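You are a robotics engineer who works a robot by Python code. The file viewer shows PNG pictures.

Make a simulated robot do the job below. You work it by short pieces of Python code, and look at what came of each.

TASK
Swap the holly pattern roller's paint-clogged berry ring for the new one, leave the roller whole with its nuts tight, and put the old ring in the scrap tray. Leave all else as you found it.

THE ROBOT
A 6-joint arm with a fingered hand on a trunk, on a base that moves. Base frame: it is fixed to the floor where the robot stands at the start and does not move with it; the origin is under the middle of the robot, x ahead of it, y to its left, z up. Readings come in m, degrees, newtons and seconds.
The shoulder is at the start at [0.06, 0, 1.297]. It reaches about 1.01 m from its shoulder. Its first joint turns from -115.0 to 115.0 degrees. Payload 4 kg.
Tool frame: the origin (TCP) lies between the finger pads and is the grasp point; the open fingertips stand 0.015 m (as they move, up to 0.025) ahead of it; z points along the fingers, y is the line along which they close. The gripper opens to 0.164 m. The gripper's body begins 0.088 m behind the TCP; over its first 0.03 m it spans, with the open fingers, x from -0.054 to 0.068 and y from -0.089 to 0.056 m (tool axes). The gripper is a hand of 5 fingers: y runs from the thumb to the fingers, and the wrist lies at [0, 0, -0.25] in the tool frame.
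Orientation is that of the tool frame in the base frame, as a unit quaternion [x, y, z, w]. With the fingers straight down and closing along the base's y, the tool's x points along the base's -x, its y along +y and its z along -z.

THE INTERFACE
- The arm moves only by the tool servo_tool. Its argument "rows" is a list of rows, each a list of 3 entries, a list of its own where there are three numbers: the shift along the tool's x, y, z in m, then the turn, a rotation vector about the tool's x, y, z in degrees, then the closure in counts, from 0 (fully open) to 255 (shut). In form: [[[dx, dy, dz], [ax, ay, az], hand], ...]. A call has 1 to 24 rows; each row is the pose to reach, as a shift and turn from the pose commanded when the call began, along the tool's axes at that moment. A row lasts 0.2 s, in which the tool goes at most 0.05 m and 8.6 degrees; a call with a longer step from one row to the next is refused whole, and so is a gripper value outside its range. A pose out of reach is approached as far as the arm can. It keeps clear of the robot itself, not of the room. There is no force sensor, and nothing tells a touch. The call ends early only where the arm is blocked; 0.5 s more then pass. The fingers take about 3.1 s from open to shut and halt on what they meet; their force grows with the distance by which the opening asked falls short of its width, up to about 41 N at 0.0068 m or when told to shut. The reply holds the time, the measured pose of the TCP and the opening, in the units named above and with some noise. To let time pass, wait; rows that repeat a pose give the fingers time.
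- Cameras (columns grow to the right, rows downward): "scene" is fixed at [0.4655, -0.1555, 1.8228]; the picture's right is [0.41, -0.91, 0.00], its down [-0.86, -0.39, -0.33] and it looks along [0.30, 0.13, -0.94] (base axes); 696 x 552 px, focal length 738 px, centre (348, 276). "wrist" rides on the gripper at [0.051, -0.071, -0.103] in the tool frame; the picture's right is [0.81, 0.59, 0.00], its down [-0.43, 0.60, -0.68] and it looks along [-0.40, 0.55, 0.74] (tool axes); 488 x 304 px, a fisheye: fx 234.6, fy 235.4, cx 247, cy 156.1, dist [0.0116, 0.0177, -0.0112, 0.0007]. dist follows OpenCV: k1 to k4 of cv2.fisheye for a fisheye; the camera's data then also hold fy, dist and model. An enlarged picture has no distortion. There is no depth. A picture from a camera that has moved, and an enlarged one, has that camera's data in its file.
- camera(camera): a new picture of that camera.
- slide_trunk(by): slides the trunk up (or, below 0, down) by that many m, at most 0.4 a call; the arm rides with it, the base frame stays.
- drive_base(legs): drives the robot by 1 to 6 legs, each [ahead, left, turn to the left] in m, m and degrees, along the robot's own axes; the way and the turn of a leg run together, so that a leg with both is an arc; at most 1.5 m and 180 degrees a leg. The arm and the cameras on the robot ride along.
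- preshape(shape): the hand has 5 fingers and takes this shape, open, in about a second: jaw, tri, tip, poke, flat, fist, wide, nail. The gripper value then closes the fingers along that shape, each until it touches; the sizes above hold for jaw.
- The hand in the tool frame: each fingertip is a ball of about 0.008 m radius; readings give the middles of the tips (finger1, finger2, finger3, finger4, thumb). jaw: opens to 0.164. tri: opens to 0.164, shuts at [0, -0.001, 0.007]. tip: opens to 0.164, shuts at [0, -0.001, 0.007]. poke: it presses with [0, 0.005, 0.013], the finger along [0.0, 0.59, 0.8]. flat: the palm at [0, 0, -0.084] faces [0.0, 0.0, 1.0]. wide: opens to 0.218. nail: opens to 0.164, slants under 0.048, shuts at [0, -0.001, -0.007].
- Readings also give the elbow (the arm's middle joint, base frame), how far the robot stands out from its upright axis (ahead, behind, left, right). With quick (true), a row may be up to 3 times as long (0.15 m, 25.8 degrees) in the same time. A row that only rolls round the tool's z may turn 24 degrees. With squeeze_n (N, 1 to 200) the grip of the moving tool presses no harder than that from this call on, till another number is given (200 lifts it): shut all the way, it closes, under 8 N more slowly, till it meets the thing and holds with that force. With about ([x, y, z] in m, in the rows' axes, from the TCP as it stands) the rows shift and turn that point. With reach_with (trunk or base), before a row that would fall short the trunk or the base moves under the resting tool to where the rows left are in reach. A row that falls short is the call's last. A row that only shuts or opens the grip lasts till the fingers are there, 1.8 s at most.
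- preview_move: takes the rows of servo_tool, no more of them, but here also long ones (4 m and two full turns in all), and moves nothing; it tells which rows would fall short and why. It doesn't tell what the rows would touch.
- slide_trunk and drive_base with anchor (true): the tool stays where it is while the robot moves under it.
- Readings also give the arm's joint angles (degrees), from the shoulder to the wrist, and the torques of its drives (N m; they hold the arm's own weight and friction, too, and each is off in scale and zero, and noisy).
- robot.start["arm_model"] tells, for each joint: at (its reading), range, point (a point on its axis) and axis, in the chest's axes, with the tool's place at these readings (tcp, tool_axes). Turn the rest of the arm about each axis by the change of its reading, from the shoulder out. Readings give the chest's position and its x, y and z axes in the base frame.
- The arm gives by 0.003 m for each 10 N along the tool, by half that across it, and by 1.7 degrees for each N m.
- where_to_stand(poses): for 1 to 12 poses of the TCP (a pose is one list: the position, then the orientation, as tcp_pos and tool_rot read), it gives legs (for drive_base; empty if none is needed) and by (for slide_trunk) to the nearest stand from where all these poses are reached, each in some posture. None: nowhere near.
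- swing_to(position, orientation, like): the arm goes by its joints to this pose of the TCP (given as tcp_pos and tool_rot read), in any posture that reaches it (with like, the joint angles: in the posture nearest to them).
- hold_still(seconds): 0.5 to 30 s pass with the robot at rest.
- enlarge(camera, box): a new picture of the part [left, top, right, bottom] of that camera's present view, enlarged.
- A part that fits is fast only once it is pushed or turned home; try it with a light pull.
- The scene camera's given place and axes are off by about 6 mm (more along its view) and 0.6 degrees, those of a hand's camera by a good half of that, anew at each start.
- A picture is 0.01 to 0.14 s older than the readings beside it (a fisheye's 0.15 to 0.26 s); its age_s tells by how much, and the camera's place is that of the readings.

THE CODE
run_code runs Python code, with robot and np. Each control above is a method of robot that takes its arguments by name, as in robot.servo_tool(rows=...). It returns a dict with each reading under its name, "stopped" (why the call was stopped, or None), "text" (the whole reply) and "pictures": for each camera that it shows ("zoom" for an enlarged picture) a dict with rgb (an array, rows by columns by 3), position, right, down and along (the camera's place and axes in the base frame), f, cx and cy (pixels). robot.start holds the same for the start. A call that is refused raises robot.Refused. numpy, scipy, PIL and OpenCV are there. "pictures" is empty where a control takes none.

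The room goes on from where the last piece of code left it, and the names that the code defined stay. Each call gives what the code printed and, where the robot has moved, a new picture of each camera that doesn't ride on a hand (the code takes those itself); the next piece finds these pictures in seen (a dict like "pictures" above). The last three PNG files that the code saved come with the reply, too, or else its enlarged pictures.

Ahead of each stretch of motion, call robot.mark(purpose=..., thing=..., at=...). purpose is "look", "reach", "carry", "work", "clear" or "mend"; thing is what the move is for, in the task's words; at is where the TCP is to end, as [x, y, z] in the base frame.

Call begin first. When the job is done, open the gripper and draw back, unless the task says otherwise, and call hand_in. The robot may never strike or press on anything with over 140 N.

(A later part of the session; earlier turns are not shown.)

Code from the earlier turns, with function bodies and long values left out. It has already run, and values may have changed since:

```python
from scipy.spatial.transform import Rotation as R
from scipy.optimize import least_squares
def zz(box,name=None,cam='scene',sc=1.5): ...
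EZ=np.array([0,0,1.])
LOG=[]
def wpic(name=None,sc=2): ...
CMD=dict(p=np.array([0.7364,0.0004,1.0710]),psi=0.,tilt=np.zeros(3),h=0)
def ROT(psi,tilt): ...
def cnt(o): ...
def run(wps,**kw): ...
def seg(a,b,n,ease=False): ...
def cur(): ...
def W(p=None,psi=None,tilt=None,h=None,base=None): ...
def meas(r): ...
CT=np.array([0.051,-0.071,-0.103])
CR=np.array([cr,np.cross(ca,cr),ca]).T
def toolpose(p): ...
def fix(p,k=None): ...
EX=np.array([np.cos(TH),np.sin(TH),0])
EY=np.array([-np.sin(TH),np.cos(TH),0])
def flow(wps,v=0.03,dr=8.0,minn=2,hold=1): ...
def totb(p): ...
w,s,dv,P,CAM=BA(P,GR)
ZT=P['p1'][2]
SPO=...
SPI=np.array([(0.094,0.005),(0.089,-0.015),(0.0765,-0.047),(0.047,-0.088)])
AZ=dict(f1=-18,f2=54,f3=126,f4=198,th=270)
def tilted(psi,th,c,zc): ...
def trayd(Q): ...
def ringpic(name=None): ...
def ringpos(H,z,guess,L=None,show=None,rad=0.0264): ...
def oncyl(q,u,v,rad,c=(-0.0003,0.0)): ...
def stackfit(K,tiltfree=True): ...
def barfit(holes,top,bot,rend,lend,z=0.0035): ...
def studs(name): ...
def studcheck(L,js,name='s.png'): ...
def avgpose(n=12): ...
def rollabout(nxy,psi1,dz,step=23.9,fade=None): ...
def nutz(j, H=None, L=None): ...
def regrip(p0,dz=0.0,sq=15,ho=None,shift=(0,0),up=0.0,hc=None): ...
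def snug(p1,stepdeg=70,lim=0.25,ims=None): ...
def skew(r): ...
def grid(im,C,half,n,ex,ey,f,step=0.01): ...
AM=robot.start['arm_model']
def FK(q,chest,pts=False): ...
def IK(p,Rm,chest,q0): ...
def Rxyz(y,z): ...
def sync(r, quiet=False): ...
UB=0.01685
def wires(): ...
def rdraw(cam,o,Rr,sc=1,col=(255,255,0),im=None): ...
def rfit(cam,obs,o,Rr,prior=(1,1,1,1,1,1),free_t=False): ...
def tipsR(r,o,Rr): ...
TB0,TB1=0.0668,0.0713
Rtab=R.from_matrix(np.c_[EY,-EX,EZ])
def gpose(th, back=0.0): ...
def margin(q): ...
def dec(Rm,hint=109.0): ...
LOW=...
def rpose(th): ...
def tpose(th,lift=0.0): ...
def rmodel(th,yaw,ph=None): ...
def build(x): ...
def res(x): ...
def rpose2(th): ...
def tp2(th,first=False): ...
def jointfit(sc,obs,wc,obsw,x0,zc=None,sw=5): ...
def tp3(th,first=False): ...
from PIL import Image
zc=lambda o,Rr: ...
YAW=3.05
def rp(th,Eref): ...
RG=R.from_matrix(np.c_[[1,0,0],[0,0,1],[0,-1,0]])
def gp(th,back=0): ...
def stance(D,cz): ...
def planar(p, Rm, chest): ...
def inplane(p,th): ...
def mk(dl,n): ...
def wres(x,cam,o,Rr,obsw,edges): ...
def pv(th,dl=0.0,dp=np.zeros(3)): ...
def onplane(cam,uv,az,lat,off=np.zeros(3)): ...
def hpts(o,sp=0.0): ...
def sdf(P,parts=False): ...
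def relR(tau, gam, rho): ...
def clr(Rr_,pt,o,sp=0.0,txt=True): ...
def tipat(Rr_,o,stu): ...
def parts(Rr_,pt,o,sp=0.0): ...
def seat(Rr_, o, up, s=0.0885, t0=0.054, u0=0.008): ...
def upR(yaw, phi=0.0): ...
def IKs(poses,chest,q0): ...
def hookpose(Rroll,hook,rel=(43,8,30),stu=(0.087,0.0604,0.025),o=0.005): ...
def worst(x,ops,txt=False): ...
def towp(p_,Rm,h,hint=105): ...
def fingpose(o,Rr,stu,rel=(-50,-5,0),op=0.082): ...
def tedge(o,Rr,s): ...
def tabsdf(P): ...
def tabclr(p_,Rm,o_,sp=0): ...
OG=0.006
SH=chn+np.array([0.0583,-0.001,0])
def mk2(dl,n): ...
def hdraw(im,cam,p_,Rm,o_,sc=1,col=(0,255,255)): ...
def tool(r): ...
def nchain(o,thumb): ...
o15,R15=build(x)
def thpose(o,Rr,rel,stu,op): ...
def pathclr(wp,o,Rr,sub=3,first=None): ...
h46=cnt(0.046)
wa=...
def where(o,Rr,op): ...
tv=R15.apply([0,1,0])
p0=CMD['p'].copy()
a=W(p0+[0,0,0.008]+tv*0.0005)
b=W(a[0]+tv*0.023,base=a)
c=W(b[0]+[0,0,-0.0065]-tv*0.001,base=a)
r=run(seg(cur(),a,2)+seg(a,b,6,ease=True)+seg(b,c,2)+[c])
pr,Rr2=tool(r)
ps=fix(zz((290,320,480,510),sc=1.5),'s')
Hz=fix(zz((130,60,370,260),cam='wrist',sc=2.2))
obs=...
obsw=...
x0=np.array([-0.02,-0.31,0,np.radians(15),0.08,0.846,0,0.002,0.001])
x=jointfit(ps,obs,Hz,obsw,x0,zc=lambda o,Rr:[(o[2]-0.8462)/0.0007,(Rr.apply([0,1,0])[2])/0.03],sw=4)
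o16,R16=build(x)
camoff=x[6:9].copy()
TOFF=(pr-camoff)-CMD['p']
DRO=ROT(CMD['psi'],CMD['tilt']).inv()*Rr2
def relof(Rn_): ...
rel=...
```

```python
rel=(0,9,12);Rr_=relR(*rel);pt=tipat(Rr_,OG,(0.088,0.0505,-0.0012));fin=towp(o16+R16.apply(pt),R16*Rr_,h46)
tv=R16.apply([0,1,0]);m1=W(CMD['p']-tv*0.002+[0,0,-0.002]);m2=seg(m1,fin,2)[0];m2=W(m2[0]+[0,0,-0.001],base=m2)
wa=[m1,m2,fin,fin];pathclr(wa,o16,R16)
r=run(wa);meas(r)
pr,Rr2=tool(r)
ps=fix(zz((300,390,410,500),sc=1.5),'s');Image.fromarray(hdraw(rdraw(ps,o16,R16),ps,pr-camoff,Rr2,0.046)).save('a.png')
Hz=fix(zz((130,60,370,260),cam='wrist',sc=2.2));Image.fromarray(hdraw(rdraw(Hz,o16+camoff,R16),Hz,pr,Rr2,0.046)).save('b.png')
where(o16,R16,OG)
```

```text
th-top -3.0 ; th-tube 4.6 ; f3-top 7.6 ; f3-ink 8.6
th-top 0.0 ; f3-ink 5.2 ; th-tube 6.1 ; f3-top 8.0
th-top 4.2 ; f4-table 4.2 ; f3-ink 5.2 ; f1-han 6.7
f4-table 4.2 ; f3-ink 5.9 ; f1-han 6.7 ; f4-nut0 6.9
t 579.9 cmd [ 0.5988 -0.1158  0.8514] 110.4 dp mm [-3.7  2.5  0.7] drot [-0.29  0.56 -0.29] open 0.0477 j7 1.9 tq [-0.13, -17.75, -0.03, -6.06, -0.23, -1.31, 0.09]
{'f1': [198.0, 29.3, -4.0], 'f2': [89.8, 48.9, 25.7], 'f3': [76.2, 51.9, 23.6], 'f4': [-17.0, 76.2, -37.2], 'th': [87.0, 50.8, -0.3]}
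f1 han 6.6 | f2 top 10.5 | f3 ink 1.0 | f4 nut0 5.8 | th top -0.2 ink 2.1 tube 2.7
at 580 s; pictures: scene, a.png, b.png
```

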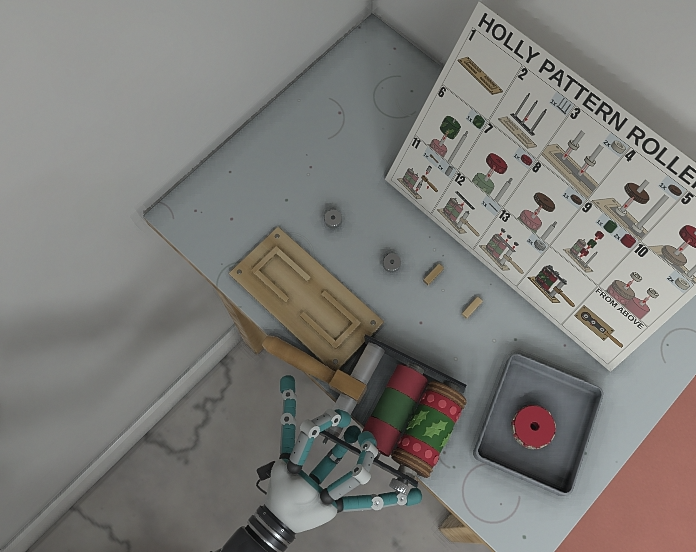

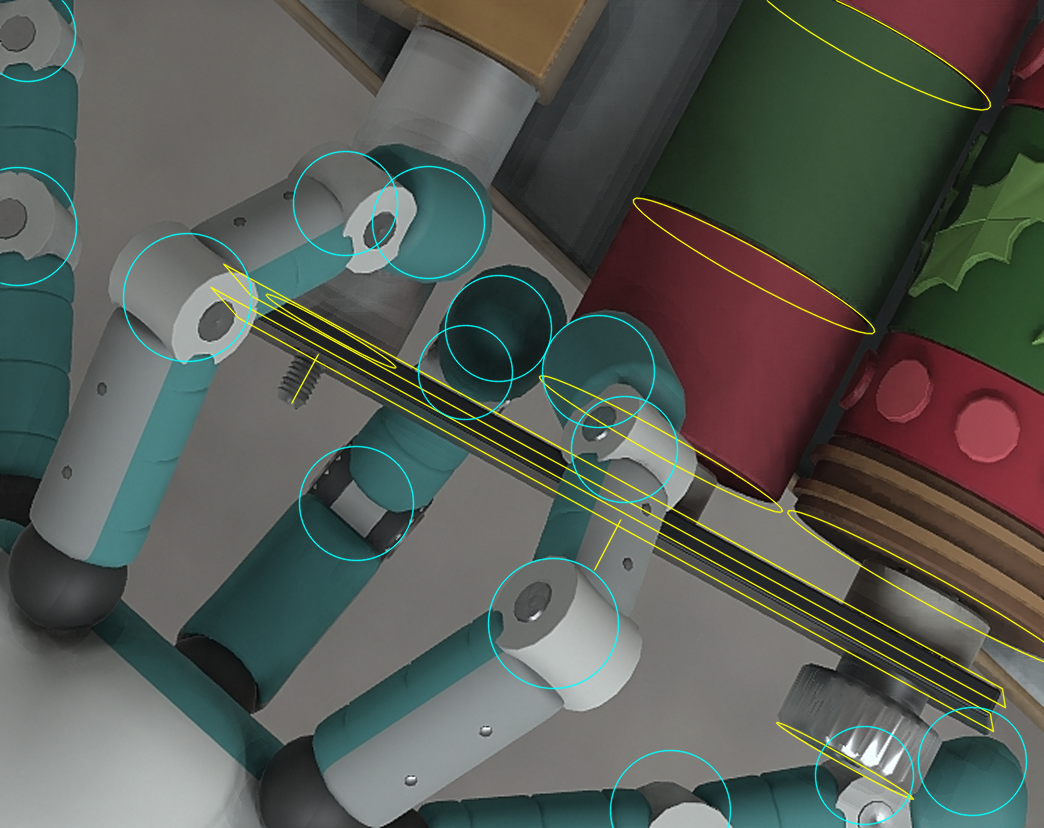

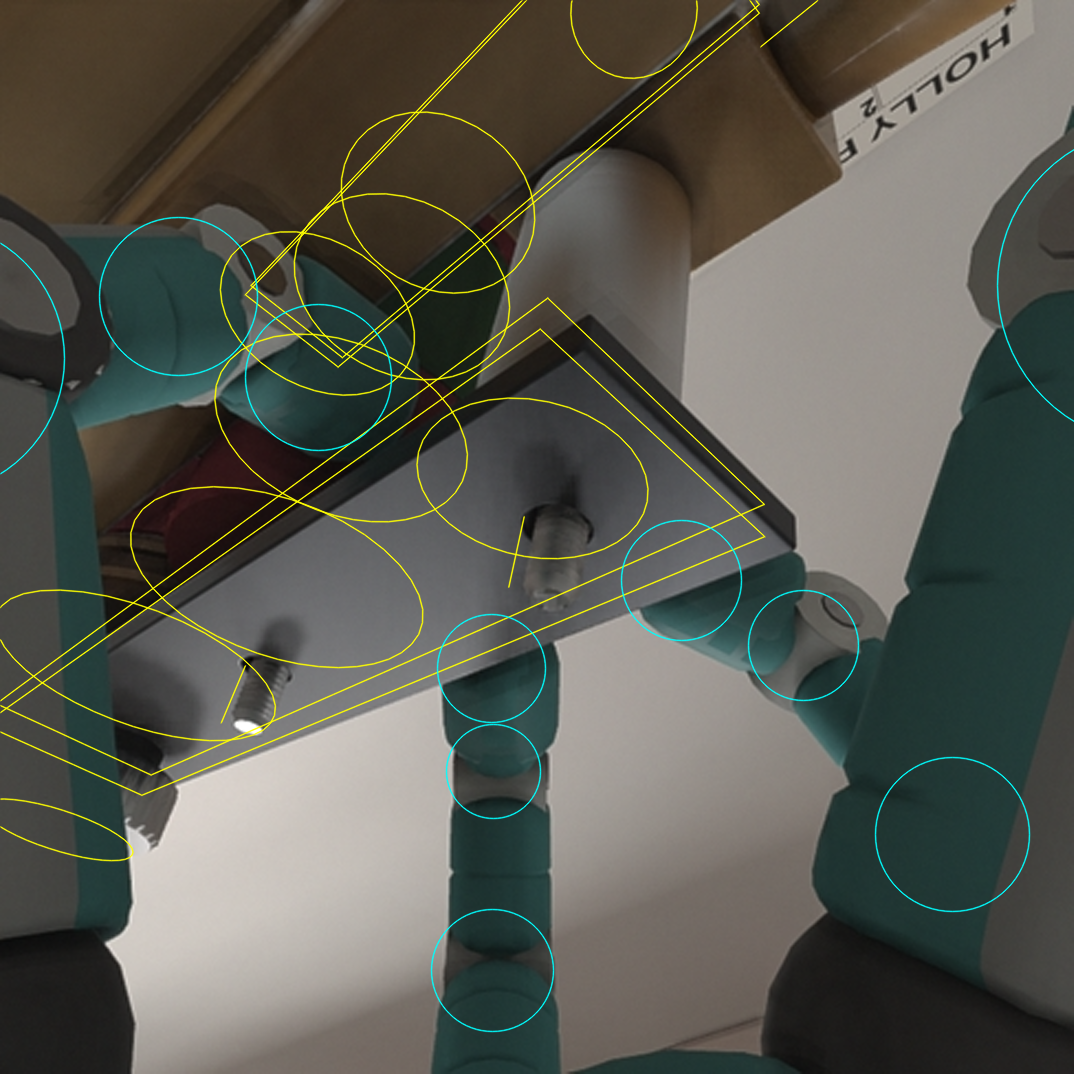

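```python
def zoomtool(box=(130,60,370,260),sc=2.2):
    # enlarged hand picture with its camera given in the tool's frame
    raw=dict(robot.camera(camera='wrist')['pictures']['wrist']);t_,Rt_=toolpose(raw)
    z_=zz(box,cam='wrist',sc=sc);return z_,raw
Hraw=wpic();Hzr=zz((130,60,370,260),cam='wrist',sc=2.2)
print(Hraw['position'],Hzr['position'],Hraw['along'],Hzr['along'],Hz['position'],Hz['along'],Hz['f'],Hz['cx'],Hz['cy'])
t_,Rt_=toolpose(Hraw);print(t_,pr,(R.from_matrix(Rt_).inv()*Rr2).as_rotvec(degrees=True))
t2,Rt2=toolpose(Hzr);print(t2,(R.from_matrix(Rt2).inv()*Rr2).as_rotvec(degrees=True))
```

```text
[ 0.5123 -0.0308  0.7828] [ 0.5123 -0.0308  0.7828] [ 0.5787 -0.6156  0.535 ] [ 0.5787 -0.6156  0.535 ] [ 0.514  -0.0242  0.7816] [ 0.5809 -0.6145  0.5339] 893.8600000000001 520.3000000000001 516.5600000000001
[ 0.5946 -0.1122  0.8524] [ 0.5951 -0.1133  0.8521] [ 0.1109 -0.0485 -0.0396]
[ 0.5946 -0.1122  0.8524] [ 0.1109 -0.0485 -0.0396]
at 580 s; pictures: 1491_zoom.png
```

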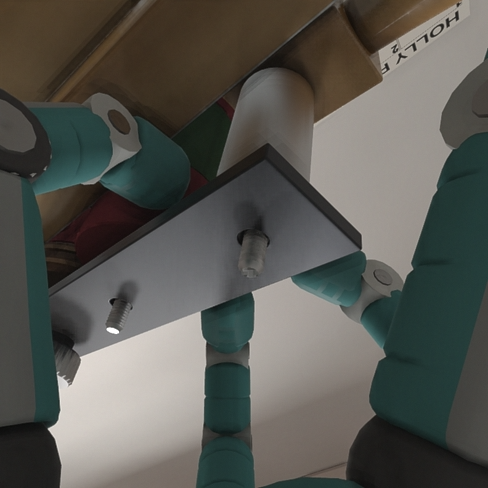

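```python
def tz(box=(130,60,370,260),sc=2.2):
    # enlarged hand picture, camera expressed in the tool frame
    z_=zz(box,cam='wrist',sc=sc);Rc=R.from_rotvec(w[3:]).as_matrix()@CR
    z_['tool']=toolpose(z_);z_.update(position=CT+w[:3],right=Rc[:,0],down=Rc[:,1],along=Rc[:,2]);return z_
def relfit(Z,obsw,oi,Ri,edges=(),sig=(0.005,0.005,0.005,0.02,0.02,0.02)):
    # roller pose (oi,Ri) in the tool frame
    def res(x):
        e=wres(x,Z,oi,Ri,obsw,edges)[:-6];return np.r_[e,x/np.array(sig)]
    so=least_squares(res,np.zeros(6),x_scale=0.001);x=so.x;print('shift',(x[:3]*1000).round(1),'rot',np.degrees(x[3:]).round(2),'cost %.1f'%so.cost)
    return oi+Ri.apply(x[:3]),Ri*R.from_rotvec(x[3:])
def whereT(oi,Ri,op):
    Rn_=Ri.inv();pt=Ri.inv().apply(-oi)
    print('rel',relof(Rn_).round(1),{f:((Rn_.apply(q[0])+pt)*1000).round(1).tolist() for f,(q,rad) in hpts(op).items()});print(clr(Rn_,pt,op))
Z=tz()
oi=Rr2.inv().apply(o16+camoff-pr);Ri=Rr2.inv()*R16
obsw=[((0.1317,0.0713,0.01685),(796,550)),((0.1317,0.0713,-0.01685),(583,347)),((0.1317,0.0668,-0.01685),(590,314)),((0.1317,0.0668,0.01685),(794,516)),((0.1127,0.0802,0),(551,601)),((0.0524,0.0802,0),(248,726))]
oi2,Ri2=relfit(Z,obsw,oi,Ri,sig=(0.005,0.003,0.005,0.01,0.01,0.01))
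whereT(oi2,Ri2,0.046);whereT(oi2,Ri2,OG)
Image.fromarray(hdraw(rdraw(Z,oi2,Ri2),Z,np.zeros(3),R.identity(),0.046)).save('b.png')
```

```text
shift [ 0.3 -0.2  2.4] rot [ 0.34 -0.25 -0.17] cost 4.5
rel [ 0.4  8.6 11.9] {'f1': [197.6, 30.1, -7.4], 'f2': [98.4, 47.2, 40.3], 'f3': [62.0, 55.0, 34.8], 'f4': [-17.7, 76.1, -40.0], 'th': [89.4, 51.2, -23.2]}
f1 han 8.0 | f2 tube 20.3 | f3 ink 3.6 | f4 nut0 8.6 | th top 7.4 tube 10.4 ink 11.2
rel [ 0.4  8.6 11.9] {'f1': [197.6, 30.1, -7.4], 'f2': [89.5, 49.5, 22.6], 'f3': [75.8, 52.4, 20.5], 'f4': [-17.7, 76.1, -40.0], 'th': [86.5, 51.3, -3.4]}
f1 han 8.0 | f2 top 8.7 | f3 ink -1.4 | f4 nut0 8.6 | th ink 1.8 top 1.8 tube 3.9
at 580 s; pictures: b.png
```

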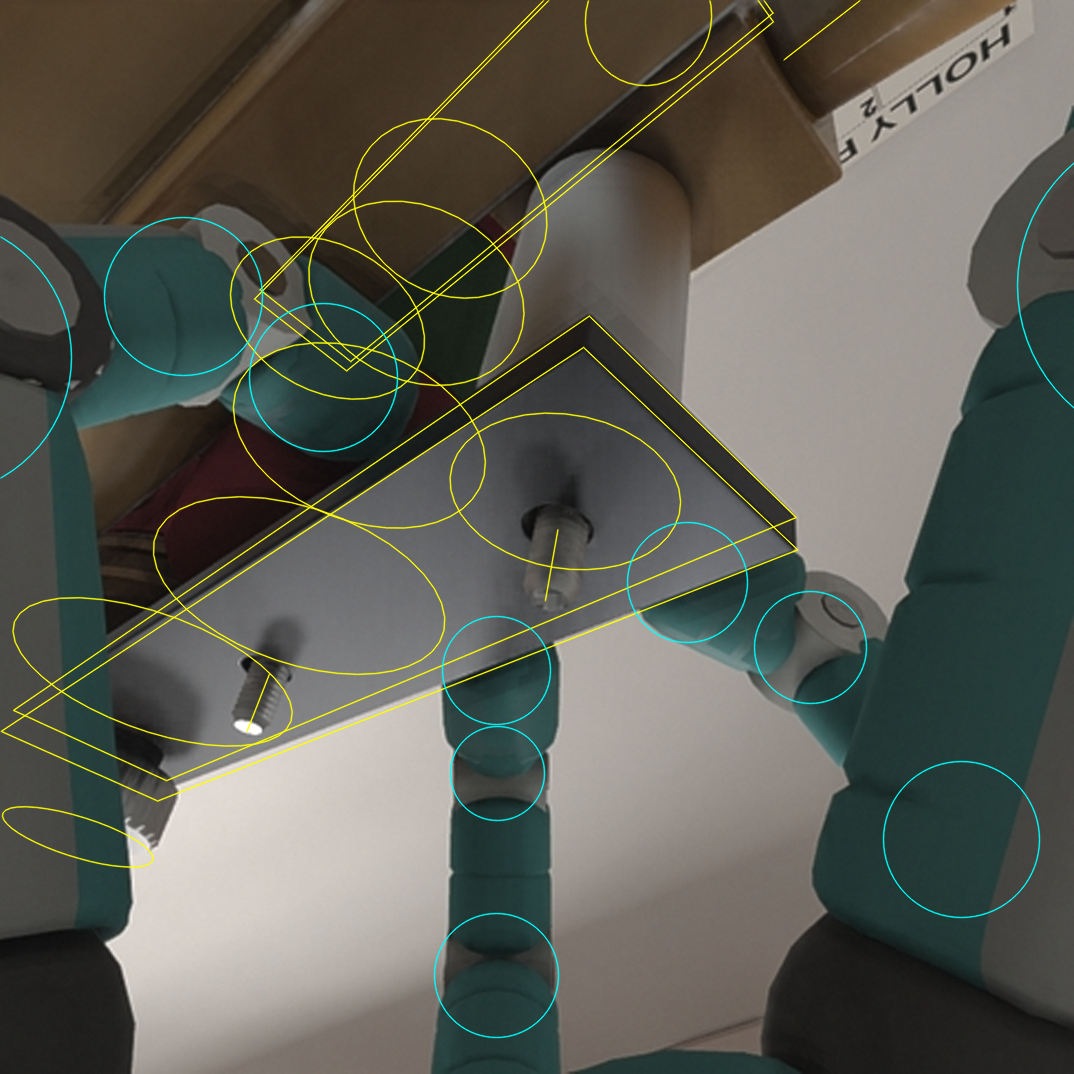

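```python
hG=cnt(OG)
a=W(CMD['p']+R16.apply([0.0018,-0.001,0.0015]),h=cnt(0.036));b=W(h=hG,base=a)
r=run([a,b],squeeze_n=12);meas(r);print((np.array(r['fingertips'])*1000).round(1).tolist())
pr,Rr2=tool(r)
ps=fix(zz((300,390,410,500),sc=1.5),'s');Image.fromarray(hdraw(rdraw(ps,o16,R16),ps,pr-camoff,Rr2,OG)).save('a.png')
Z=tz();Image.fromarray(hdraw(rdraw(Z,oi2,Ri2),Z,np.zeros(3),R.identity(),OG)).save('b.png')
```

```text
t 581.6 cmd [ 0.5999 -0.114   0.8528] 110.4 dp mm [-3.1  3.5 -0.6] drot [-0.39  0.56 -0.16] open 0.0055 j7 1.8 tq [-0.25, -17.64, -0.14, -6.33, -0.12, -1.58, 0.08]
[[107.7, -34.8, -5.8], [7.6, 7.4, -8.0], [-6.9, 7.7, -7.6], [-109.4, -35.7, -8.8], [0.4, -8.6, -8.8]]
at 582 s; pictures: scene, a.png, b.png
```

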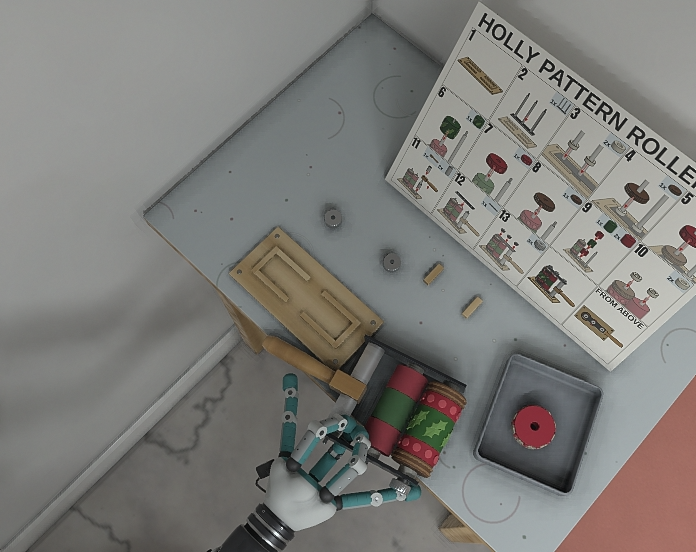

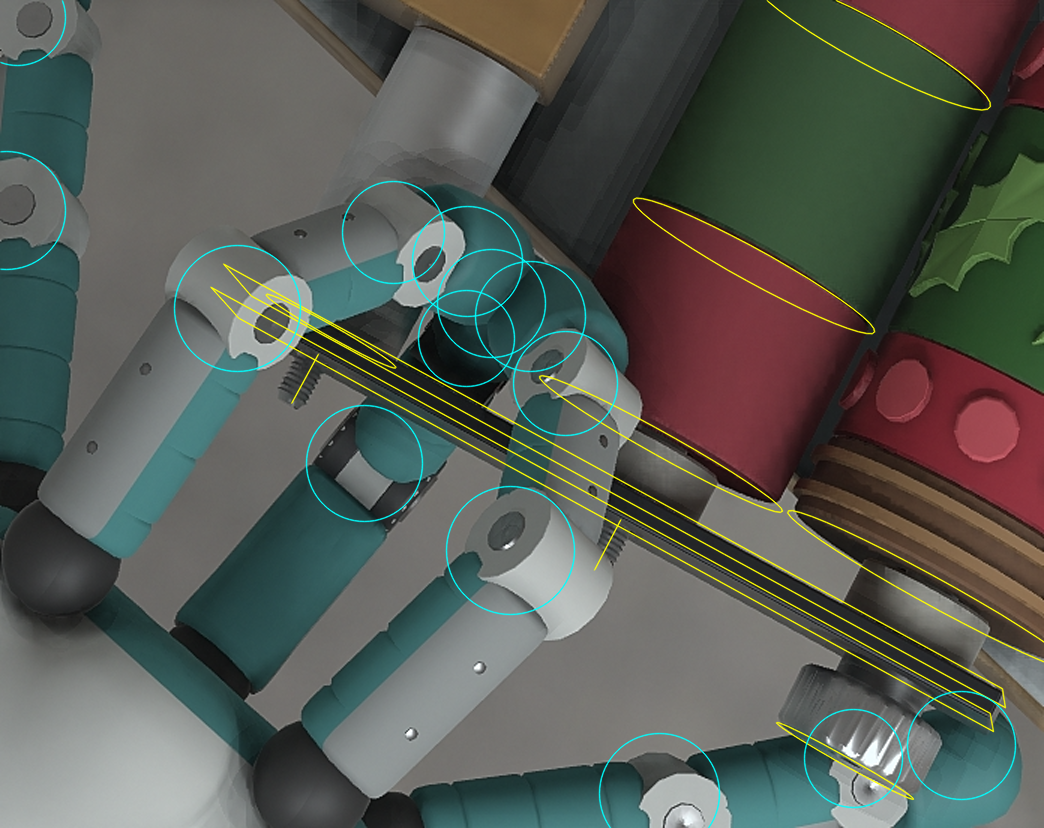

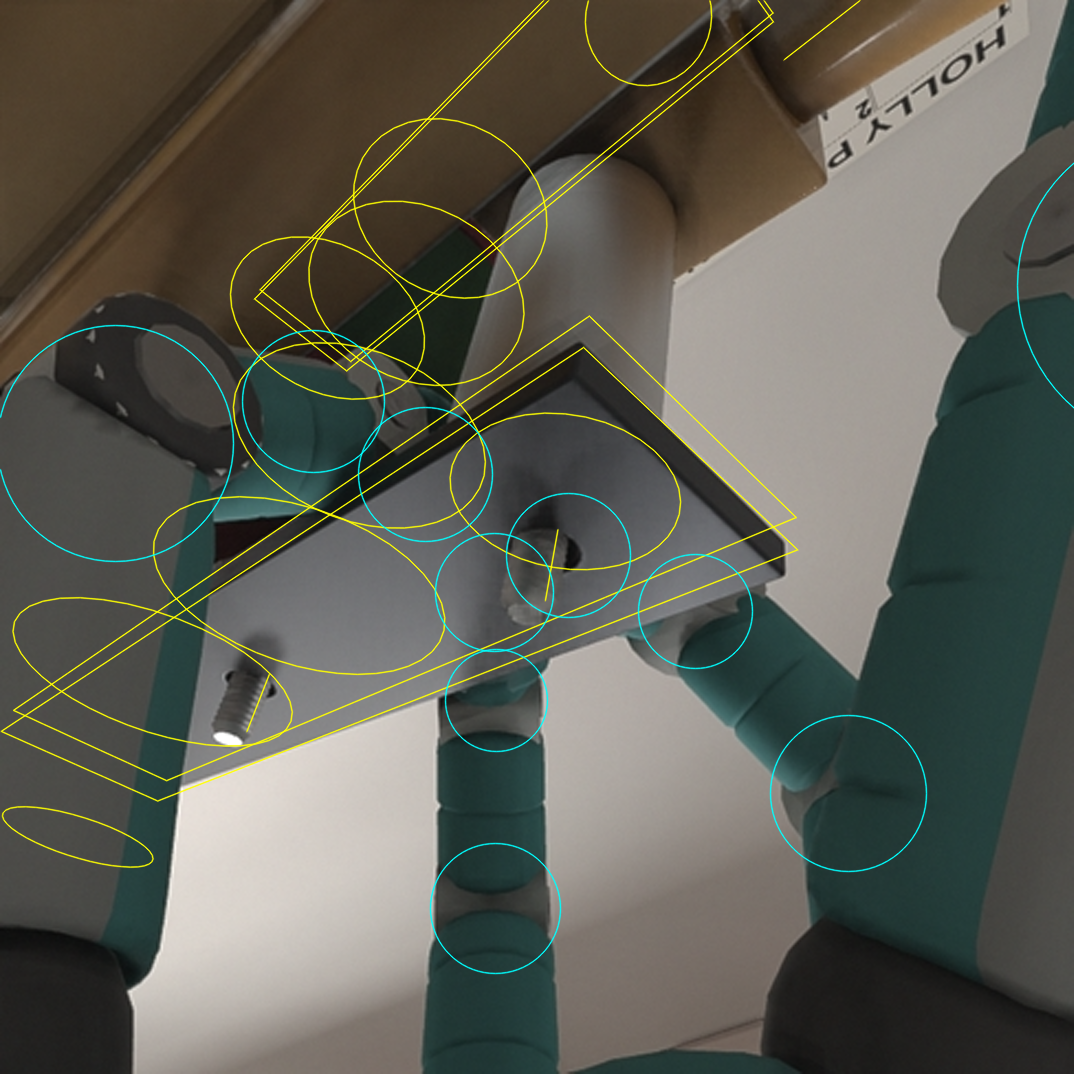

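```python
r2=robot.hold_still(seconds=0.5);print(r2['opening'],(np.array(r2['fingertips'])*1000).round(1).tolist(),r2['joint torques'])
pr=(pr+np.array(r2['tcp_pos']))/2
Z=tz()
obsw=[((0.1317,0.0713,0.01685),(784,577)),((0.1317,0.0713,-0.01685),(574,379)),((0.1317,0.0668,-0.01685),(581,342)),((0.1317,0.0668,0.01685),(784,541)),((0.1127,0.0802,0),(523,615)),((0.0524,0.0802,0),(227,739))]
oi3,Ri3=relfit(Z,obsw,oi2,Ri2,sig=(0.005,0.003,0.005,0.01,0.01,0.01));whereT(oi3,Ri3,OG)
Image.fromarray(hdraw(rdraw(Z,oi3,Ri3),Z,np.zeros(3),R.identity(),OG)).save('b.png')
```

```text
0.0056 [[107.7, -34.8, -5.8], [6.3, 8.9, -8.1], [-6.4, 8.9, -7.1], [-112.8, -35.9, -11.5], [0.0, -11.9, -7.0]] [-0.31, -17.75, -0.18, -6.36, -0.14, -1.38, 0.07]
shift [-1.1  1.7 -2.5] rot [-0.09 -1.23  0.36] cost 9.1
rel [ 0.4  7.4 12.3] {'f1': [198.7, 27.1, -9.2], 'f2': [91.4, 47.2, 23.2], 'f3': [77.7, 50.2, 21.5], 'f4': [-16.9, 74.6, -37.0], 'th': [87.9, 49.0, -2.8]}
f1 han 5.6 | f2 tube 9.0 | f3 ink 0.7 | f4 nut0 5.9 | th tube 2.4 top 3.0 ink 3.1
at 582 s; pictures: scene, b.png
```

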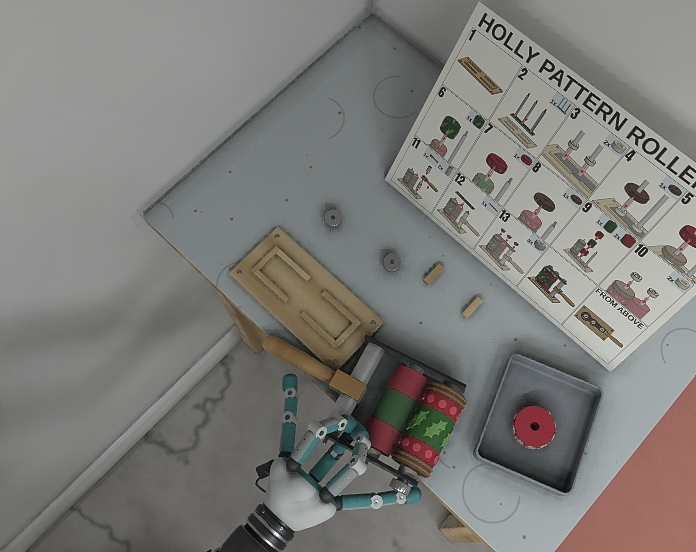

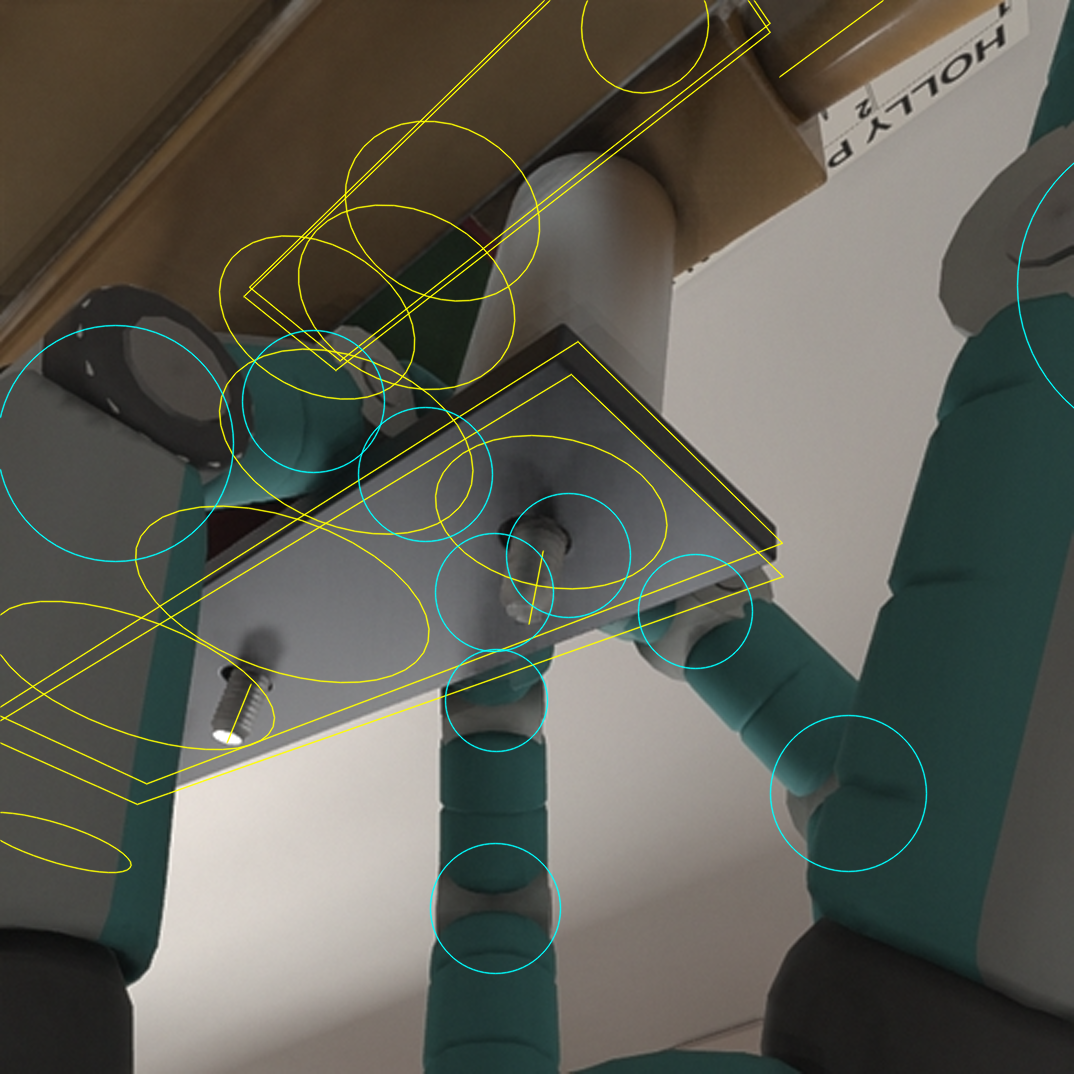

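```python
SEAT={}
for tau in (0,10,20,28,35,43):
    Rr_=relR(tau,12,20);upv=(0,np.sin(np.radians(min(90,tau+47))),np.cos(np.radians(min(90,tau+47))))
    S=seat(Rr_,OG,upv,s=0.087,t0=0.054,u0=0.005+0.0004*tau);b=S[np.argmax(S[:,0])];SEAT[tau]=b[1:]
    res=[]
    for gam in range(2,26,2):
        for rho in range(0,40,3):
            Rr_=relR(tau,gam,rho);P=parts(Rr_,tipat(Rr_,OG,(0.0875,*b[1:])),OG)
            sp=min(d for (f,k),d in P.items() if f in('f1','f4'));fg=min(d for (f,k),d in P.items() if f in('f2','f3'));th=(P['th','tube']+P['th','ink'])/2
            res.append((min(sp,fg+0.004,th+0.005),gam,rho,sp,fg,th))
    res.sort(reverse=True);print(tau,b[1:].round(4));
    for v in res[:5]: print('    gam %d rho %d spare %.1f fing %.1f thumb %.1f'%(v[1],v[2],*(1000*np.array(v[3:]))))
```

```text
0 [ 0.0523 -0.002 ]
    gam 6 rho 15 spare 4.8 fing 1.5 thumb 2.7
    gam 8 rho 12 spare 6.8 fing 0.6 thumb 2.6
    gam 8 rho 9 spare 5.4 fing 0.5 thumb 2.7
    gam 8 rho 6 spare 4.2 fing 0.5 thumb 2.7
    gam 6 rho 12 spare 3.9 fing 1.4 thumb 2.7
10 [0.0554 0.0004]
    gam 8 rho 6 spare 6.6 fing 0.5 thumb 2.5
    gam 10 rho 3 spare 6.5 fing 0.5 thumb 2.4
    gam 12 rho 0 spare 6.5 fing 0.4 thumb 2.3
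    gam 6 rho 12 spare 4.4 fing 0.4 thumb 2.5
    gam 8 rho 9 spare 7.1 fing 0.3 thumb 2.5
20 [0.0569 0.0045]
    gam 10 rho 12 spare 6.0 fing 0.8 thumb 2.3
    gam 8 rho 12 spare 4.8 fing 1.1 thumb 2.5
    gam 10 rho 9 spare 7.7 fing 0.7 thumb 2.3
    gam 10 rho 6 spare 5.0 fing 0.7 thumb 2.3
    gam 12 rho 12 spare 6.7 fing 0.5 thumb 2.2
28 [0.0572 0.0109]
    gam 14 rho 12 spare 8.1 fing 5.3 thumb 2.1
    gam 16 rho 15 spare 7.0 fing 5.2 thumb 1.9
    gam 16 rho 12 spare 11.4 fing 5.0 thumb 1.8
    gam 16 rho 9 spare 8.3 fing 4.8 thumb 1.8
    gam 18 rho 15 spare 9.8 fing 4.8 thumb 1.7
35 [0.0577 0.0195]
    gam 18 rho 18 spare 6.8 fing 12.5 thumb 1.7
    gam 18 rho 21 spare 7.0 fing 12.8 thumb 1.7
    gam 18 rho 24 spare 7.9 fing 13.0 thumb 1.6
    gam 18 rho 27 spare 6.4 fing 13.3 thumb 1.6
    gam 20 rho 12 spare 8.9 fing 11.6 thumb 1.4
43 [0.0602 0.0252]
    gam 16 rho 30 spare 6.1 fing 18.5 thumb 1.2
    gam 18 rho 30 spare 8.9 fing 18.4 thumb 1.0
    gam 18 rho 33 spare 6.8 fing 18.7 thumb 0.9
    gam 20 rho 27 spare 7.3 fing 18.0 thumb 0.8
    gam 22 rho 15 spare 6.2 fing 16.4 thumb 0.8
at 582 s; pictures: none, as the robot has not moved
```

```python
import inspect, time
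from PIL import Image
r=robot.camera(camera='scene'); Image.fromarray(r['pictures']['scene']['rgb']).save('/tmp/s.png')
r=robot.camera(camera='wrist'); Image.fromarray(r['pictures']['wrist']['rgb']).resize((976,608)).save('/tmp/w.png')
print(r['text'])
```

```text
taken
at 582 s; pictures: s.png, w.png
```

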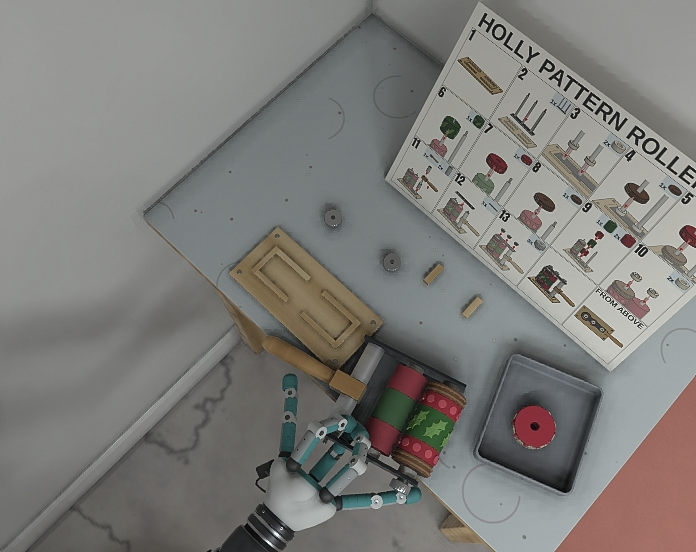

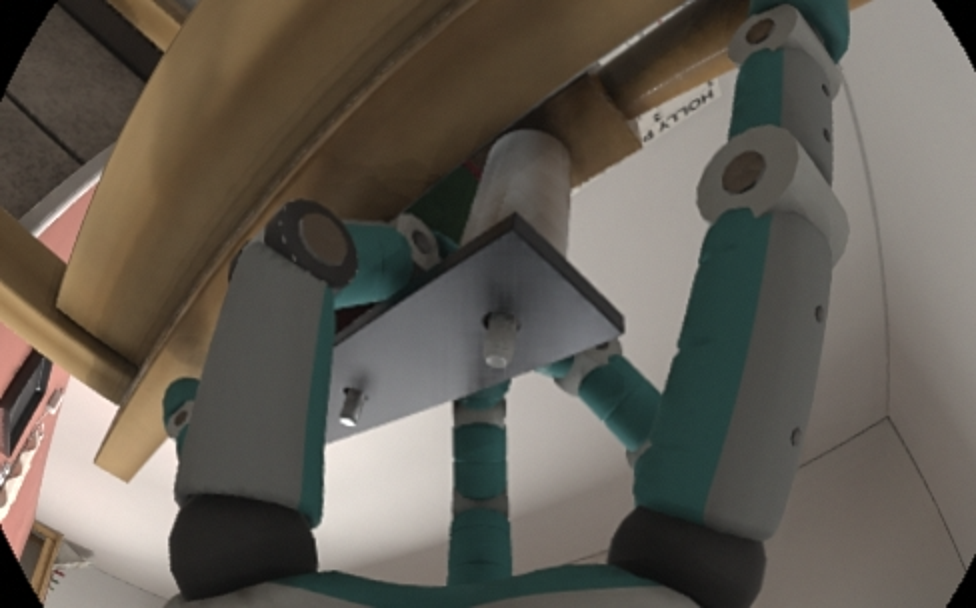

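```python
print('EX',EX,'EY',EY,'SH',SH,'YAW',YAW,'RG',RG.as_matrix().round(2),'Rtab',Rtab.as_matrix().round(3),AZ,SPO,SPI,TB1,UB,LOW[[0,30,59,60,61,62]],len(LOW))
print(AM)
```

```text
EX [ 0.9447 -0.3278  0.    ] EY [0.3278 0.9447 0.    ] SH [-0.0232  0.0493  0.8901] YAW 3.05 RG [[ 1.  0.  0.]
 [ 0.  0. -1.]
 [ 0.  1.  0.]] Rtab [[ 0.328 -0.945  0.   ]
 [ 0.945  0.328  0.   ]
 [-0.     0.     1.   ]] {'f1': -18, 'f2': 54, 'f3': 126, 'f4': 198, 'th': 270} [[ 0.117  -0.009 ]
 [ 0.1032 -0.0234]
 [ 0.0797 -0.0503]
 [ 0.047  -0.088 ]] [[ 0.094   0.005 ]
 [ 0.089  -0.015 ]
 [ 0.0765 -0.047 ]
 [ 0.047  -0.088 ]] 0.0713 0.01685 [[ 0.0275 -0.0568  0.    ]
 [-0.0275 -0.0568 -0.0015]
 [ 0.0275 -0.0568 -0.    ]
 [-0.019  -0.0713 -0.0169]
 [-0.019  -0.0713  0.0169]
 [ 0.1317 -0.0713 -0.0169]] 64
{'at': [-0.04, 22.3, 0.0, 118.08, 0.0, 39.6, -89.96], 'range': [[-112.0, 112.0], [-18.0, 155.0], [0.0, 0.0], [2.0, 147.0], [-164.0, 164.0], [-81.0, 81.0], [-172.0, 172.0]], 'point': [[0.0584, -0.001, -0.0996], [0.0583, -0.0011, 0.0004], [0.0983, -0.0011, 0.0984], [0.2278, -0.0012, 0.3122], [0.3404, -0.0011, 0.2376], [0.5159, -0.0008, 0.0261], [0.5161, -0.0007, -0.0439]], 'axis': [[0.0013, 0.0008, -1.0], [-0.0007, 1.0, 0.0008], [0.0, 0.0, 0.0], [-0.0007, 1.0, 0.0008], [0.6388, 0.0011, -0.7694], [-0.0008, 1.0, 0.0008], [0.0016, 0.0008, -1.0]], 'slides': [False, False, False, False, False, False, False], 'tcp': [0.5164, -0.0006, -0.2239], 'tool_axes': [[-1.0, 0.0, -0.0016], [0.0, 1.0, 0.0008], [0.0016, 0.0008, -1.0]]}
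at 582 s; pictures: none, as the robot has not moved
```

```python
print(r['text'][:1500])
from scipy.spatial.transform import Rotation as R
YAW=14.9
o_,R_=o16,R16
E0=o16+R16.apply([0.054,-TB1,-UB])
print('E0',totb(E0), 'far corner',totb(o16+R16.apply([0.1317,-TB1,-UB])))
CF=o16+R16.apply([0.1317,-TB1,-UB])
def rpc(th,yaw=14.9,C=None):
    Rr=rmodel(th,yaw);o=(CF if C is None else C)-Rr.apply([0.1317,-TB1,-UB]);o[2]=ZT-Rr.apply(LOW)[:,2].min();return o,Rr
TT=[0,10,20,28,35,43];GG=[8,8,10,16,18,17];RR=[12,9,10,13,21,30]
def hookrel(tau):
    return (tau,np.interp(tau,TT,GG),np.interp(tau,TT,RR)),(0.0878,np.interp(tau,TT,[SEAT[k][0] for k in TT]),np.interp(tau,TT,[SEAT[k][1] for k in TT]))
def ppose(th,tau,**k):
    o,Rr=rpc(th,**k);rel,stu=hookrel(tau);return thpose(o,Rr,rel,stu,OG)
q0=np.array([15,22,0,131,0,-65,2.])
for ch in ([-0.081,0.05,0.89],[-0.081,0.05,1.0],[-0.081,0.05,1.1],[-0.081,0.05,1.2],[-0.081,0.05,1.29],[-0.081,0.05,1.44]):
    print(ch);q=q0
    for th,tau in ((0,0),(10,0),(20,0),(30,0),(40,0),(50,5),(60,13),(75,28),(90,43)):
        p_,Rm=ppose(th,tau);q_,c=IK(p_,Rm,np.array(ch),q);q=q_;print('  ',th,tau,p_.round(3),q_,c)
bs=[]
for l in LOG:
    b=tuple(np.round(l['robot x, y, heading'],2))
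    if not bs or bs[-1]!=b: bs.append(b)
print(bs)
print([k for k in LOG[-1].keys()])
```

```text
taken
E0 [ 0.034  -0.2382  0.8255] far corner [ 0.0143 -0.1634  0.8177]
[-0.081, 0.05, 0.89]
   0 0 [ 0.594 -0.114  0.852] [ 13.9  23.    0.  130.7   2.6 -63.    2. ] 0.0
   10 0 [ 0.601 -0.115  0.871] [ 13.7  15.2   0.  128.7   4.  -43.2  -0.2] 0.0
   20 0 [ 0.612 -0.116  0.888] [ 13.3  10.9   0.  123.2   8.9 -23.5  -5.7] 0.0
   30 0 [ 0.625 -0.118  0.904] [ 12.7  10.3   0.  114.7  49.1  -6.2 -46.2] 0.0
   40 0 [ 0.64  -0.12   0.917] [  12.1   13.     0.   103.7  156.8  -15.5 -154.7] 0.0
   50 5 [ 0.658 -0.121  0.931] [  11.9   16.3    0.    94.9  166.3  -25.1 -166. ] 0.0
   60 13 [ 0.679 -0.122  0.943] [  11.6   19.9    0.    87.5  168.2  -30.8 -169. ] 0.0
   75 28 [ 0.719 -0.127  0.955] [   8.    28.     0.    74.2  154.2  -40.2 -154.2] 0.0
   90 43 [ 0.769 -0.128  0.955] [   2.5   41.     0.    57.1  134.3  -52.2 -154.1] 0.0
[-0.081, 0.05, 1.0]
   0 0 [ 0.594 -0.114  0.852] [ 13.9  41.1   0.  126.2   2.4 -76.6   2.7] 0.0
   10 0 [ 0.601 -0.115  0.871] [ 13.7  31.6   0.  127.3   3.2 -58.2   1. ] 0.0
   20 0 [ 0.612 -0.116  0.888] [ 13.3  24.7   0.  124.7   5.6 -38.7  -2. ] 0.0
   30 0 [ 0.625 -0.118  0.904] [ 12.7  21.3   0.  118.6  14.1 -19.6 -10.6] 0.0
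   40 0 [ 0.64  -0.12   0.917] [ 12.1  21.4   0.  109.6  89.3  -6.  -86.4] 0.0
   50 5 [ 0.658 -0.121  0.931] [  12.    23.2    0.   102.1  150.9  -11.9 -149.9] 0.0
   60 13 [ 0.679 -0.122  0.943] [  11.6   25.6    0.    95.5  159.6  -17.4 -159.6] 0.0
   75 28 [ 0.719 -0.127  0.955] [   8.    32.5    0.    83.3  143.9  -28.4 -141.8] 0.0
   90 43 [ 0.769 -0.128  0.955] [   2.6   44.7    0.    66.7  125.1  -43.7 -140.3] 0.0
[-0.081, 0.05, 1.1]
   0 0 [ 0.594 -0.114  0.852] [ 13.9  57.9   0.  118.    2.3 -85.1   3. ] 0.0
   10 0 [ 0.601 -0.115  0.871] [ 13.7  48.    0.  121.6   2.9 -68.8   1.6] 0.0
   20 0 [ 0.612 -0.116  0.888] [ 13.3  39.8   0.  121.5   4.5 -50.6  -0.4] 0.0
   30 0 [ 0.625 -0.118  0.904] [ 12.8  34.3   0.  117.8   8.9 -31.5  -5. ] 0.0
   40 0 [ 0.64  -0.12   0.917] [ 12.1  32.3   0.  110.7  26.8 -13.4 -23.3] 0.0
   50 5 [ 0.658 -0.121  0.931] [ 12.   32.6   0.  104.4  77.2  -5.9 -75.6] 0.0
   60 13 [ 0.679 -0.122  0.943] [  11.6   34.1    0.    98.6  129.4   -7.8 -128.8] 0.0
   75 28 [ 0.719 -0.127  0.955] [   8.    39.8    0.    86.9  127.   -20.5 -123.3] 0.0
   90 43 [ 0.769 -0.128  0.955] [   2.6   51.6    0.    69.7  115.3  -38.7 -127.4] 0.0
[-0.081, 0.05, 1.2]
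   0 0 [ 0.594 -0.114  0.852] [ 13.9  74.2   0.  106.    2.3 -89.4   3.2] 0.0
   10 0 [ 0.601 -0.115  0.871] [ 13.7  64.4   0.  112.    2.8 -75.6   2. ] 0.0
   20 0 [ 0.612 -0.116  0.888] [ 13.3  55.6   0.  114.3   4.1 -59.2   0.3] 0.0
   30 0 [ 0.625 -0.118  0.904] [ 12.8  48.9   0.  112.9   7.1 -41.2  -2.7] 0.0
   40 0 [ 0.64  -0.12   0.917] [ 12.1  45.2   0.  107.9  15.6 -22.9 -11.5] 0.0
   50 5 [ 0.658 -0.121  0.931] [ 12.   44.3   0.  102.7  27.  -12.7 -24.9] 0.0
   60 13 [ 0.679 -0.122  0.943] [ 11.7  44.9   0.   97.6  50.5  -7.8 -49.5] 0.0
   75 28 [ 0.719 -0.127  0.955] [  8.1  49.5   0.   86.4 101.7 -16.6 -96.7] 0.0
   90 43 [ 0.769 -0.128  0.955] [   2.6   61.1    0.    67.9  105.7  -36.  -115.4] 0.0
[-0.081, 0.05, 1.29]
   0 0 [ 0.594 -0.114  0.852] [ 13.9  88.7   0.   92.    2.3 -90.    3.2] 0.0
   10 0 [ 0.601 -0.115  0.871] [ 13.7  78.8   0.  100.2   2.7 -78.3   2.1] 0.0
   20 0 [ 0.612 -0.116  0.888] [ 13.3  69.9   0.  104.6   3.9 -63.8   0.7] 0.0
   30 0 [ 0.625 -0.118  0.904] [ 12.8  62.7   0.  105.2   6.3 -47.2  -1.7] 0.0
   40 0 [ 0.64  -0.12   0.917] [ 12.1  57.9   0.  101.9  12.2 -29.5  -7.8] 0.0
   50 5 [ 0.658 -0.121  0.931] [ 12.   56.2   0.   97.8  17.6 -19.2 -15.2] 0.0
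   60 13 [ 0.679 -0.122  0.943] [ 11.7  56.2   0.   93.3  26.8 -13.4 -25.4] 0.0
   75 28 [ 0.719 -0.127  0.955] [  8.1  60.1   0.   82.3  79.9 -16.5 -74. ] 0.0
   90 43 [ 0.769 -0.128  0.955] [   2.6   71.8    0.    62.    99.2  -34.9 -107.4] 0.0
[-0.081, 0.05, 1.44]
   0 0 [ 0.594 -0.114  0.852] [ 14.  115.9   0.   57.3   2.3 -82.4   2.9] 0.0
   10 0 [ 0.601 -0.115  0.871] [ 13.8 103.9   0.   72.2   2.7 -75.4   2. ] 0.0
   20 0 [ 0.612 -0.116  0.888] [ 13.3  94.2   0.   81.    3.8 -64.4   0.8] 0.0
   30 0 [ 0.625 -0.118  0.904] [ 12.8  86.3   0.   85.    6.  -50.6  -1.2] 0.0
   40 0 [ 0.64  -0.12   0.917] [ 12.2  80.6   0.   84.6  10.5 -34.7  -5.8] 0.0
   50 5 [ 0.658 -0.121  0.931] [ 12.   78.1   0.   82.1  13.5 -25.2 -10.8] 0.0
   60 13 [ 0.679 -0.122  0.943] [ 11.7  77.5   0.   78.5  18.3 -19.3 -16.6] 0.0
   75 28 [ 0.719 -0.127  0.955] [  8.1  80.9   0.   67.   63.2 -18.3 -56.5] 0.0
   90 43 [ 0.769 -0.128  0.955] [   2.6   96.3    0.    37.3   99.5  -35.  -107.7] 0.0
[(np.float64(0.22), np.float64(0.0), np.float64(-0.1)), (np.float64(-0.08), np.float64(-0.0), np.float64(-0.3)), (np.float64(-0.08), np.float64(0.1), np.float64(-0.3)), (np.float64(0.1), np.float64(0.04), np.float64(-0.2)), (np.float64(-0.08), np.float64(0.05), np.float64(-0.4))]
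['stopped', 'text', 'time_s', 'tcp_pos', 'tool_rot', 'opening', 'shape', 'fingertips', 'joint angles', 'joint torques', 'elbow', "joints allow a turn about the tool's z of", 'trunk travel left (down, up)', 'robot x, y, heading', 'stands out', 'chest position', 'chest axes', 'pictures', 'cmd']
at 582 s; pictures: none, as the robot has not moved
```

```python
for a,b in zip(LOG[:-1],LOG[1:]):
    dc=np.array(b['chest position'])-a['chest position']
    if np.linalg.norm(dc)>0.02: print(b['time_s'],'dt',round(b['time_s']-a['time_s'],1),'chest',a['chest position'],'->',b['chest position'],'dtcp',((np.array(b['tcp_pos'])-a['tcp_pos'])*1000).round(1), b['stands out'])
l=LOG[-1];print(l['text'])
```

```text
377.5 dt 3.5 chest [0.2191, 0.002, 1.2958] -> [-0.0773, 0.0026, 1.2963] dtcp [-296.     0.1   -0.3] [0.637, 0.336, 0.308, 0.308]
383.6 dt 5.2 chest [-0.0785, 0.0019, 1.2961] -> [-0.0797, 0.0022, 0.9172] dtcp [   1.4   -0.8 -378.6] [0.667, 0.336, 0.308, 0.308]
388.7 dt 5.1 chest [-0.0797, 0.0022, 0.9172] -> [-0.0803, 0.0015, 0.5392] dtcp [  -0.7    0.3 -381.1] [0.667, 0.336, 0.308, 0.308]
444.6 dt 6.0 chest [-0.0794, 0.0008, 0.5392] -> [-0.0787, 0.0011, 0.7763] dtcp [  0.8   1.  238.8] [0.618, 0.336, 0.308, 0.308]
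448.2 dt 3.6 chest [-0.0787, 0.0011, 0.7763] -> [-0.0786, 0.0017, 1.0114] dtcp [  0.4   0.  236.2] [0.618, 0.336, 0.308, 0.308]
469.8 dt 1.5 chest [-0.0779, 0.001, 1.0103] -> [-0.078, 0.1013, 1.0104] dtcp [ -0.3 100.3   0.7] [0.812, 0.336, 0.317, 0.312]
477.0 dt 2.2 chest [-0.0799, 0.1025, 1.0109] -> [-0.0804, 0.1011, 0.8817] dtcp [   1.7   -1.5 -129. ] [0.631, 0.336, 0.317, 0.312]
491.8 dt 3.7 chest [-0.0792, 0.1018, 0.8823] -> [-0.0787, 0.1027, 1.0899] dtcp [ 1.5 -1.  -0.6] [0.755, 0.336, 0.317, 0.337]
496.1 dt 4.3 chest [-0.0787, 0.1027, 1.0899] -> [0.1071, 0.0367, 1.0895] dtcp [-2.4  0.5  1.8] [0.567, 0.327, 0.308, 0.308]
540.1 dt 1.9 chest [0.1076, 0.0357, 1.0896] -> [-0.0813, 0.0491, 1.0896] dtcp [-187.1   11.9    2. ] [0.64, 0.325, 0.308, 0.308]
548.1 dt 3.0 chest [-0.0815, 0.0495, 1.0895] -> [-0.0817, 0.0503, 0.8901] dtcp [  -1.9   -0.5 -198. ] [0.625, 0.324, 0.308, 0.308]
time_s: 581.6
tcp_pos: [0.5968, -0.1105, 0.8522]
tool_rot: [0.574, 0.404, 0.443, 0.558]
opening: 0.0055
shape: nail
fingertips: [[0.1077, -0.0348, -0.0058], [0.0076, 0.0074, -0.008], [-0.0069, 0.0077, -0.0076], [-0.1094, -0.0357, -0.0088], [0.0004, -0.0086, -0.0088]]
joint angles: [13.1, 23.9, 0.0, 130.5, 3.3, -65.3, 1.8]
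joint torques: [-0.25, -17.64, -0.14, -6.33, -0.12, -1.58, 0.08]
elbow: [0.1514, 0.0086, 1.1969]
joints allow a turn about the tool's z of: [170.0, -170.0]
trunk travel left (down, up): [-0.418, 0.572]
robot x, y, heading: [-0.0794, 0.0498, -0.4]
stands out: [0.716, 0.324, 0.308, 0.308]
chest position: [-0.0812, 0.0503, 0.89]
chest axes: [[1.0, -0.0042, -0.0014], [0.0042, 1.0, -0.0004], [0.0014, 0.0004, 1.0]]
at 582 s; pictures: none, as the robot has not moved
```

```python
def stage(ths,taus,bias=0.0015,**k):
    wp=[]
    for th,tau in zip(ths,taus):
        p_,Rm=ppose(th,tau,**k);wp.append(towp(p_+EZ*bias,Rm,hG))
        print(th,tau,(p_).round(4),tabclr(p_,Rm,OG))
    return wp
p0_,R0_=CMD['p']+TOFF,ROT(CMD['psi'],CMD['tilt'])*DRO
relR_=R16.inv()*R0_;relp=R16.inv().apply(p0_-o16)
print(relof(relR_).round(1),clr(relR_,relp,OG))
o_,R_=rpc(0);print('model vs measured',(o_-o16)*1000,np.degrees((R_.inv()*R16).as_rotvec()))
wp=stage([4,10,16,22],[0,0,0,0])
for w_ in [cur()]+wp: print(w_)
```

```text
[-0.  9. 12.] f1 han 5.5 | f2 tube 10.7 | f3 ink 3.4 | f4 nut0 5.6 | th tube -0.2 top -0.1 ink 4.9
model vs measured [ 0.6884 -0.6742 -0.2465] [-1.3128  1.1692 -0.1475]
4 0 [ 0.5966 -0.1143  0.86  ] {'f1': np.float64(19.1), 'f2': np.float64(44.7), 'f3': np.float64(43.9), 'f4': np.float64(6.3), 'th': np.float64(16.1)}
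10 0 [ 0.6015 -0.115   0.8711] {'f1': np.float64(24.0), 'f2': np.float64(54.9), 'f3': np.float64(54.3), 'f4': np.float64(11.6), 'th': np.float64(21.2)}
16 0 [ 0.6074 -0.1159  0.8817] {'f1': np.float64(30.8), 'f2': np.float64(65.2), 'f3': np.float64(64.8), 'f4': np.float64(21.8), 'th': np.float64(29.2)}
22 0 [ 0.6143 -0.1168  0.8916] {'f1': np.float64(38.6), 'f2': np.float64(75.3), 'f3': np.float64(75.1), 'f4': np.float64(33.5), 'th': np.float64(38.7)}
(array([ 0.5999, -0.114 ,  0.8528]), 110.42710142602081, array([-26.3672, -86.5037,   0.    ]), 246)
(array([ 0.6003, -0.117 ,  0.8624]), np.float64(109.8698556185226), array([-24.8277, -81.4045,   0.    ]), 246)
(array([ 0.6052, -0.1177,  0.8735]), np.float64(109.33880848971711), array([-23.3123, -75.6   ,   0.    ]), 246)
(array([ 0.6111, -0.1186,  0.8841]), np.float64(108.95543132854507), array([-21.9452, -69.7426,   0.    ]), 246)
(array([ 0.618 , -0.1195,  0.894 ]), np.float64(108.70315785117678), array([-20.7035, -63.8405,   0.    ]), 246)
at 582 s; pictures: none, as the robot has not moved
```

```python
Z0=tz(sc=1.3)
robot.mark(purpose='mend',thing='holly pattern roller',at=[float(x) for x in wp[-1][0]])
r=run(flow(wp,v=0.012,dr=4.0),squeeze_n=200);meas(r);print(r['fingertips'],r['joint angles'])
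Z1=tz(sc=1.3)
Image.fromarray(np.hstack([Z0['rgb'],Z1['rgb']])).save('/tmp/w.png')
sc_=zz((230,300,480,552),'/tmp/s.png',sc=1.5)
```

```text
t 584.0 cmd [ 0.618  -0.1195  0.894 ] 108.7 dp mm [-3.2  4.3  0.6] drot [-0.99  0.46 -0.43] open 0.0064 j7 -8.9 tq [-0.62, -17.92, -0.2, -9.85, -0.36, -1.89, 0.16]
[[0.1114, -0.0364, -0.0099], [0.0076, 0.0099, -0.0066], [-0.0064, 0.0089, -0.0071], [-0.1128, -0.0359, -0.0115], [-0.0005, -0.0114, -0.0089]] [12.8, 9.9, 0.0, 122.2, 11.9, -20.6, -8.9]
at 584 s; pictures: scene, w.png, s.png
```

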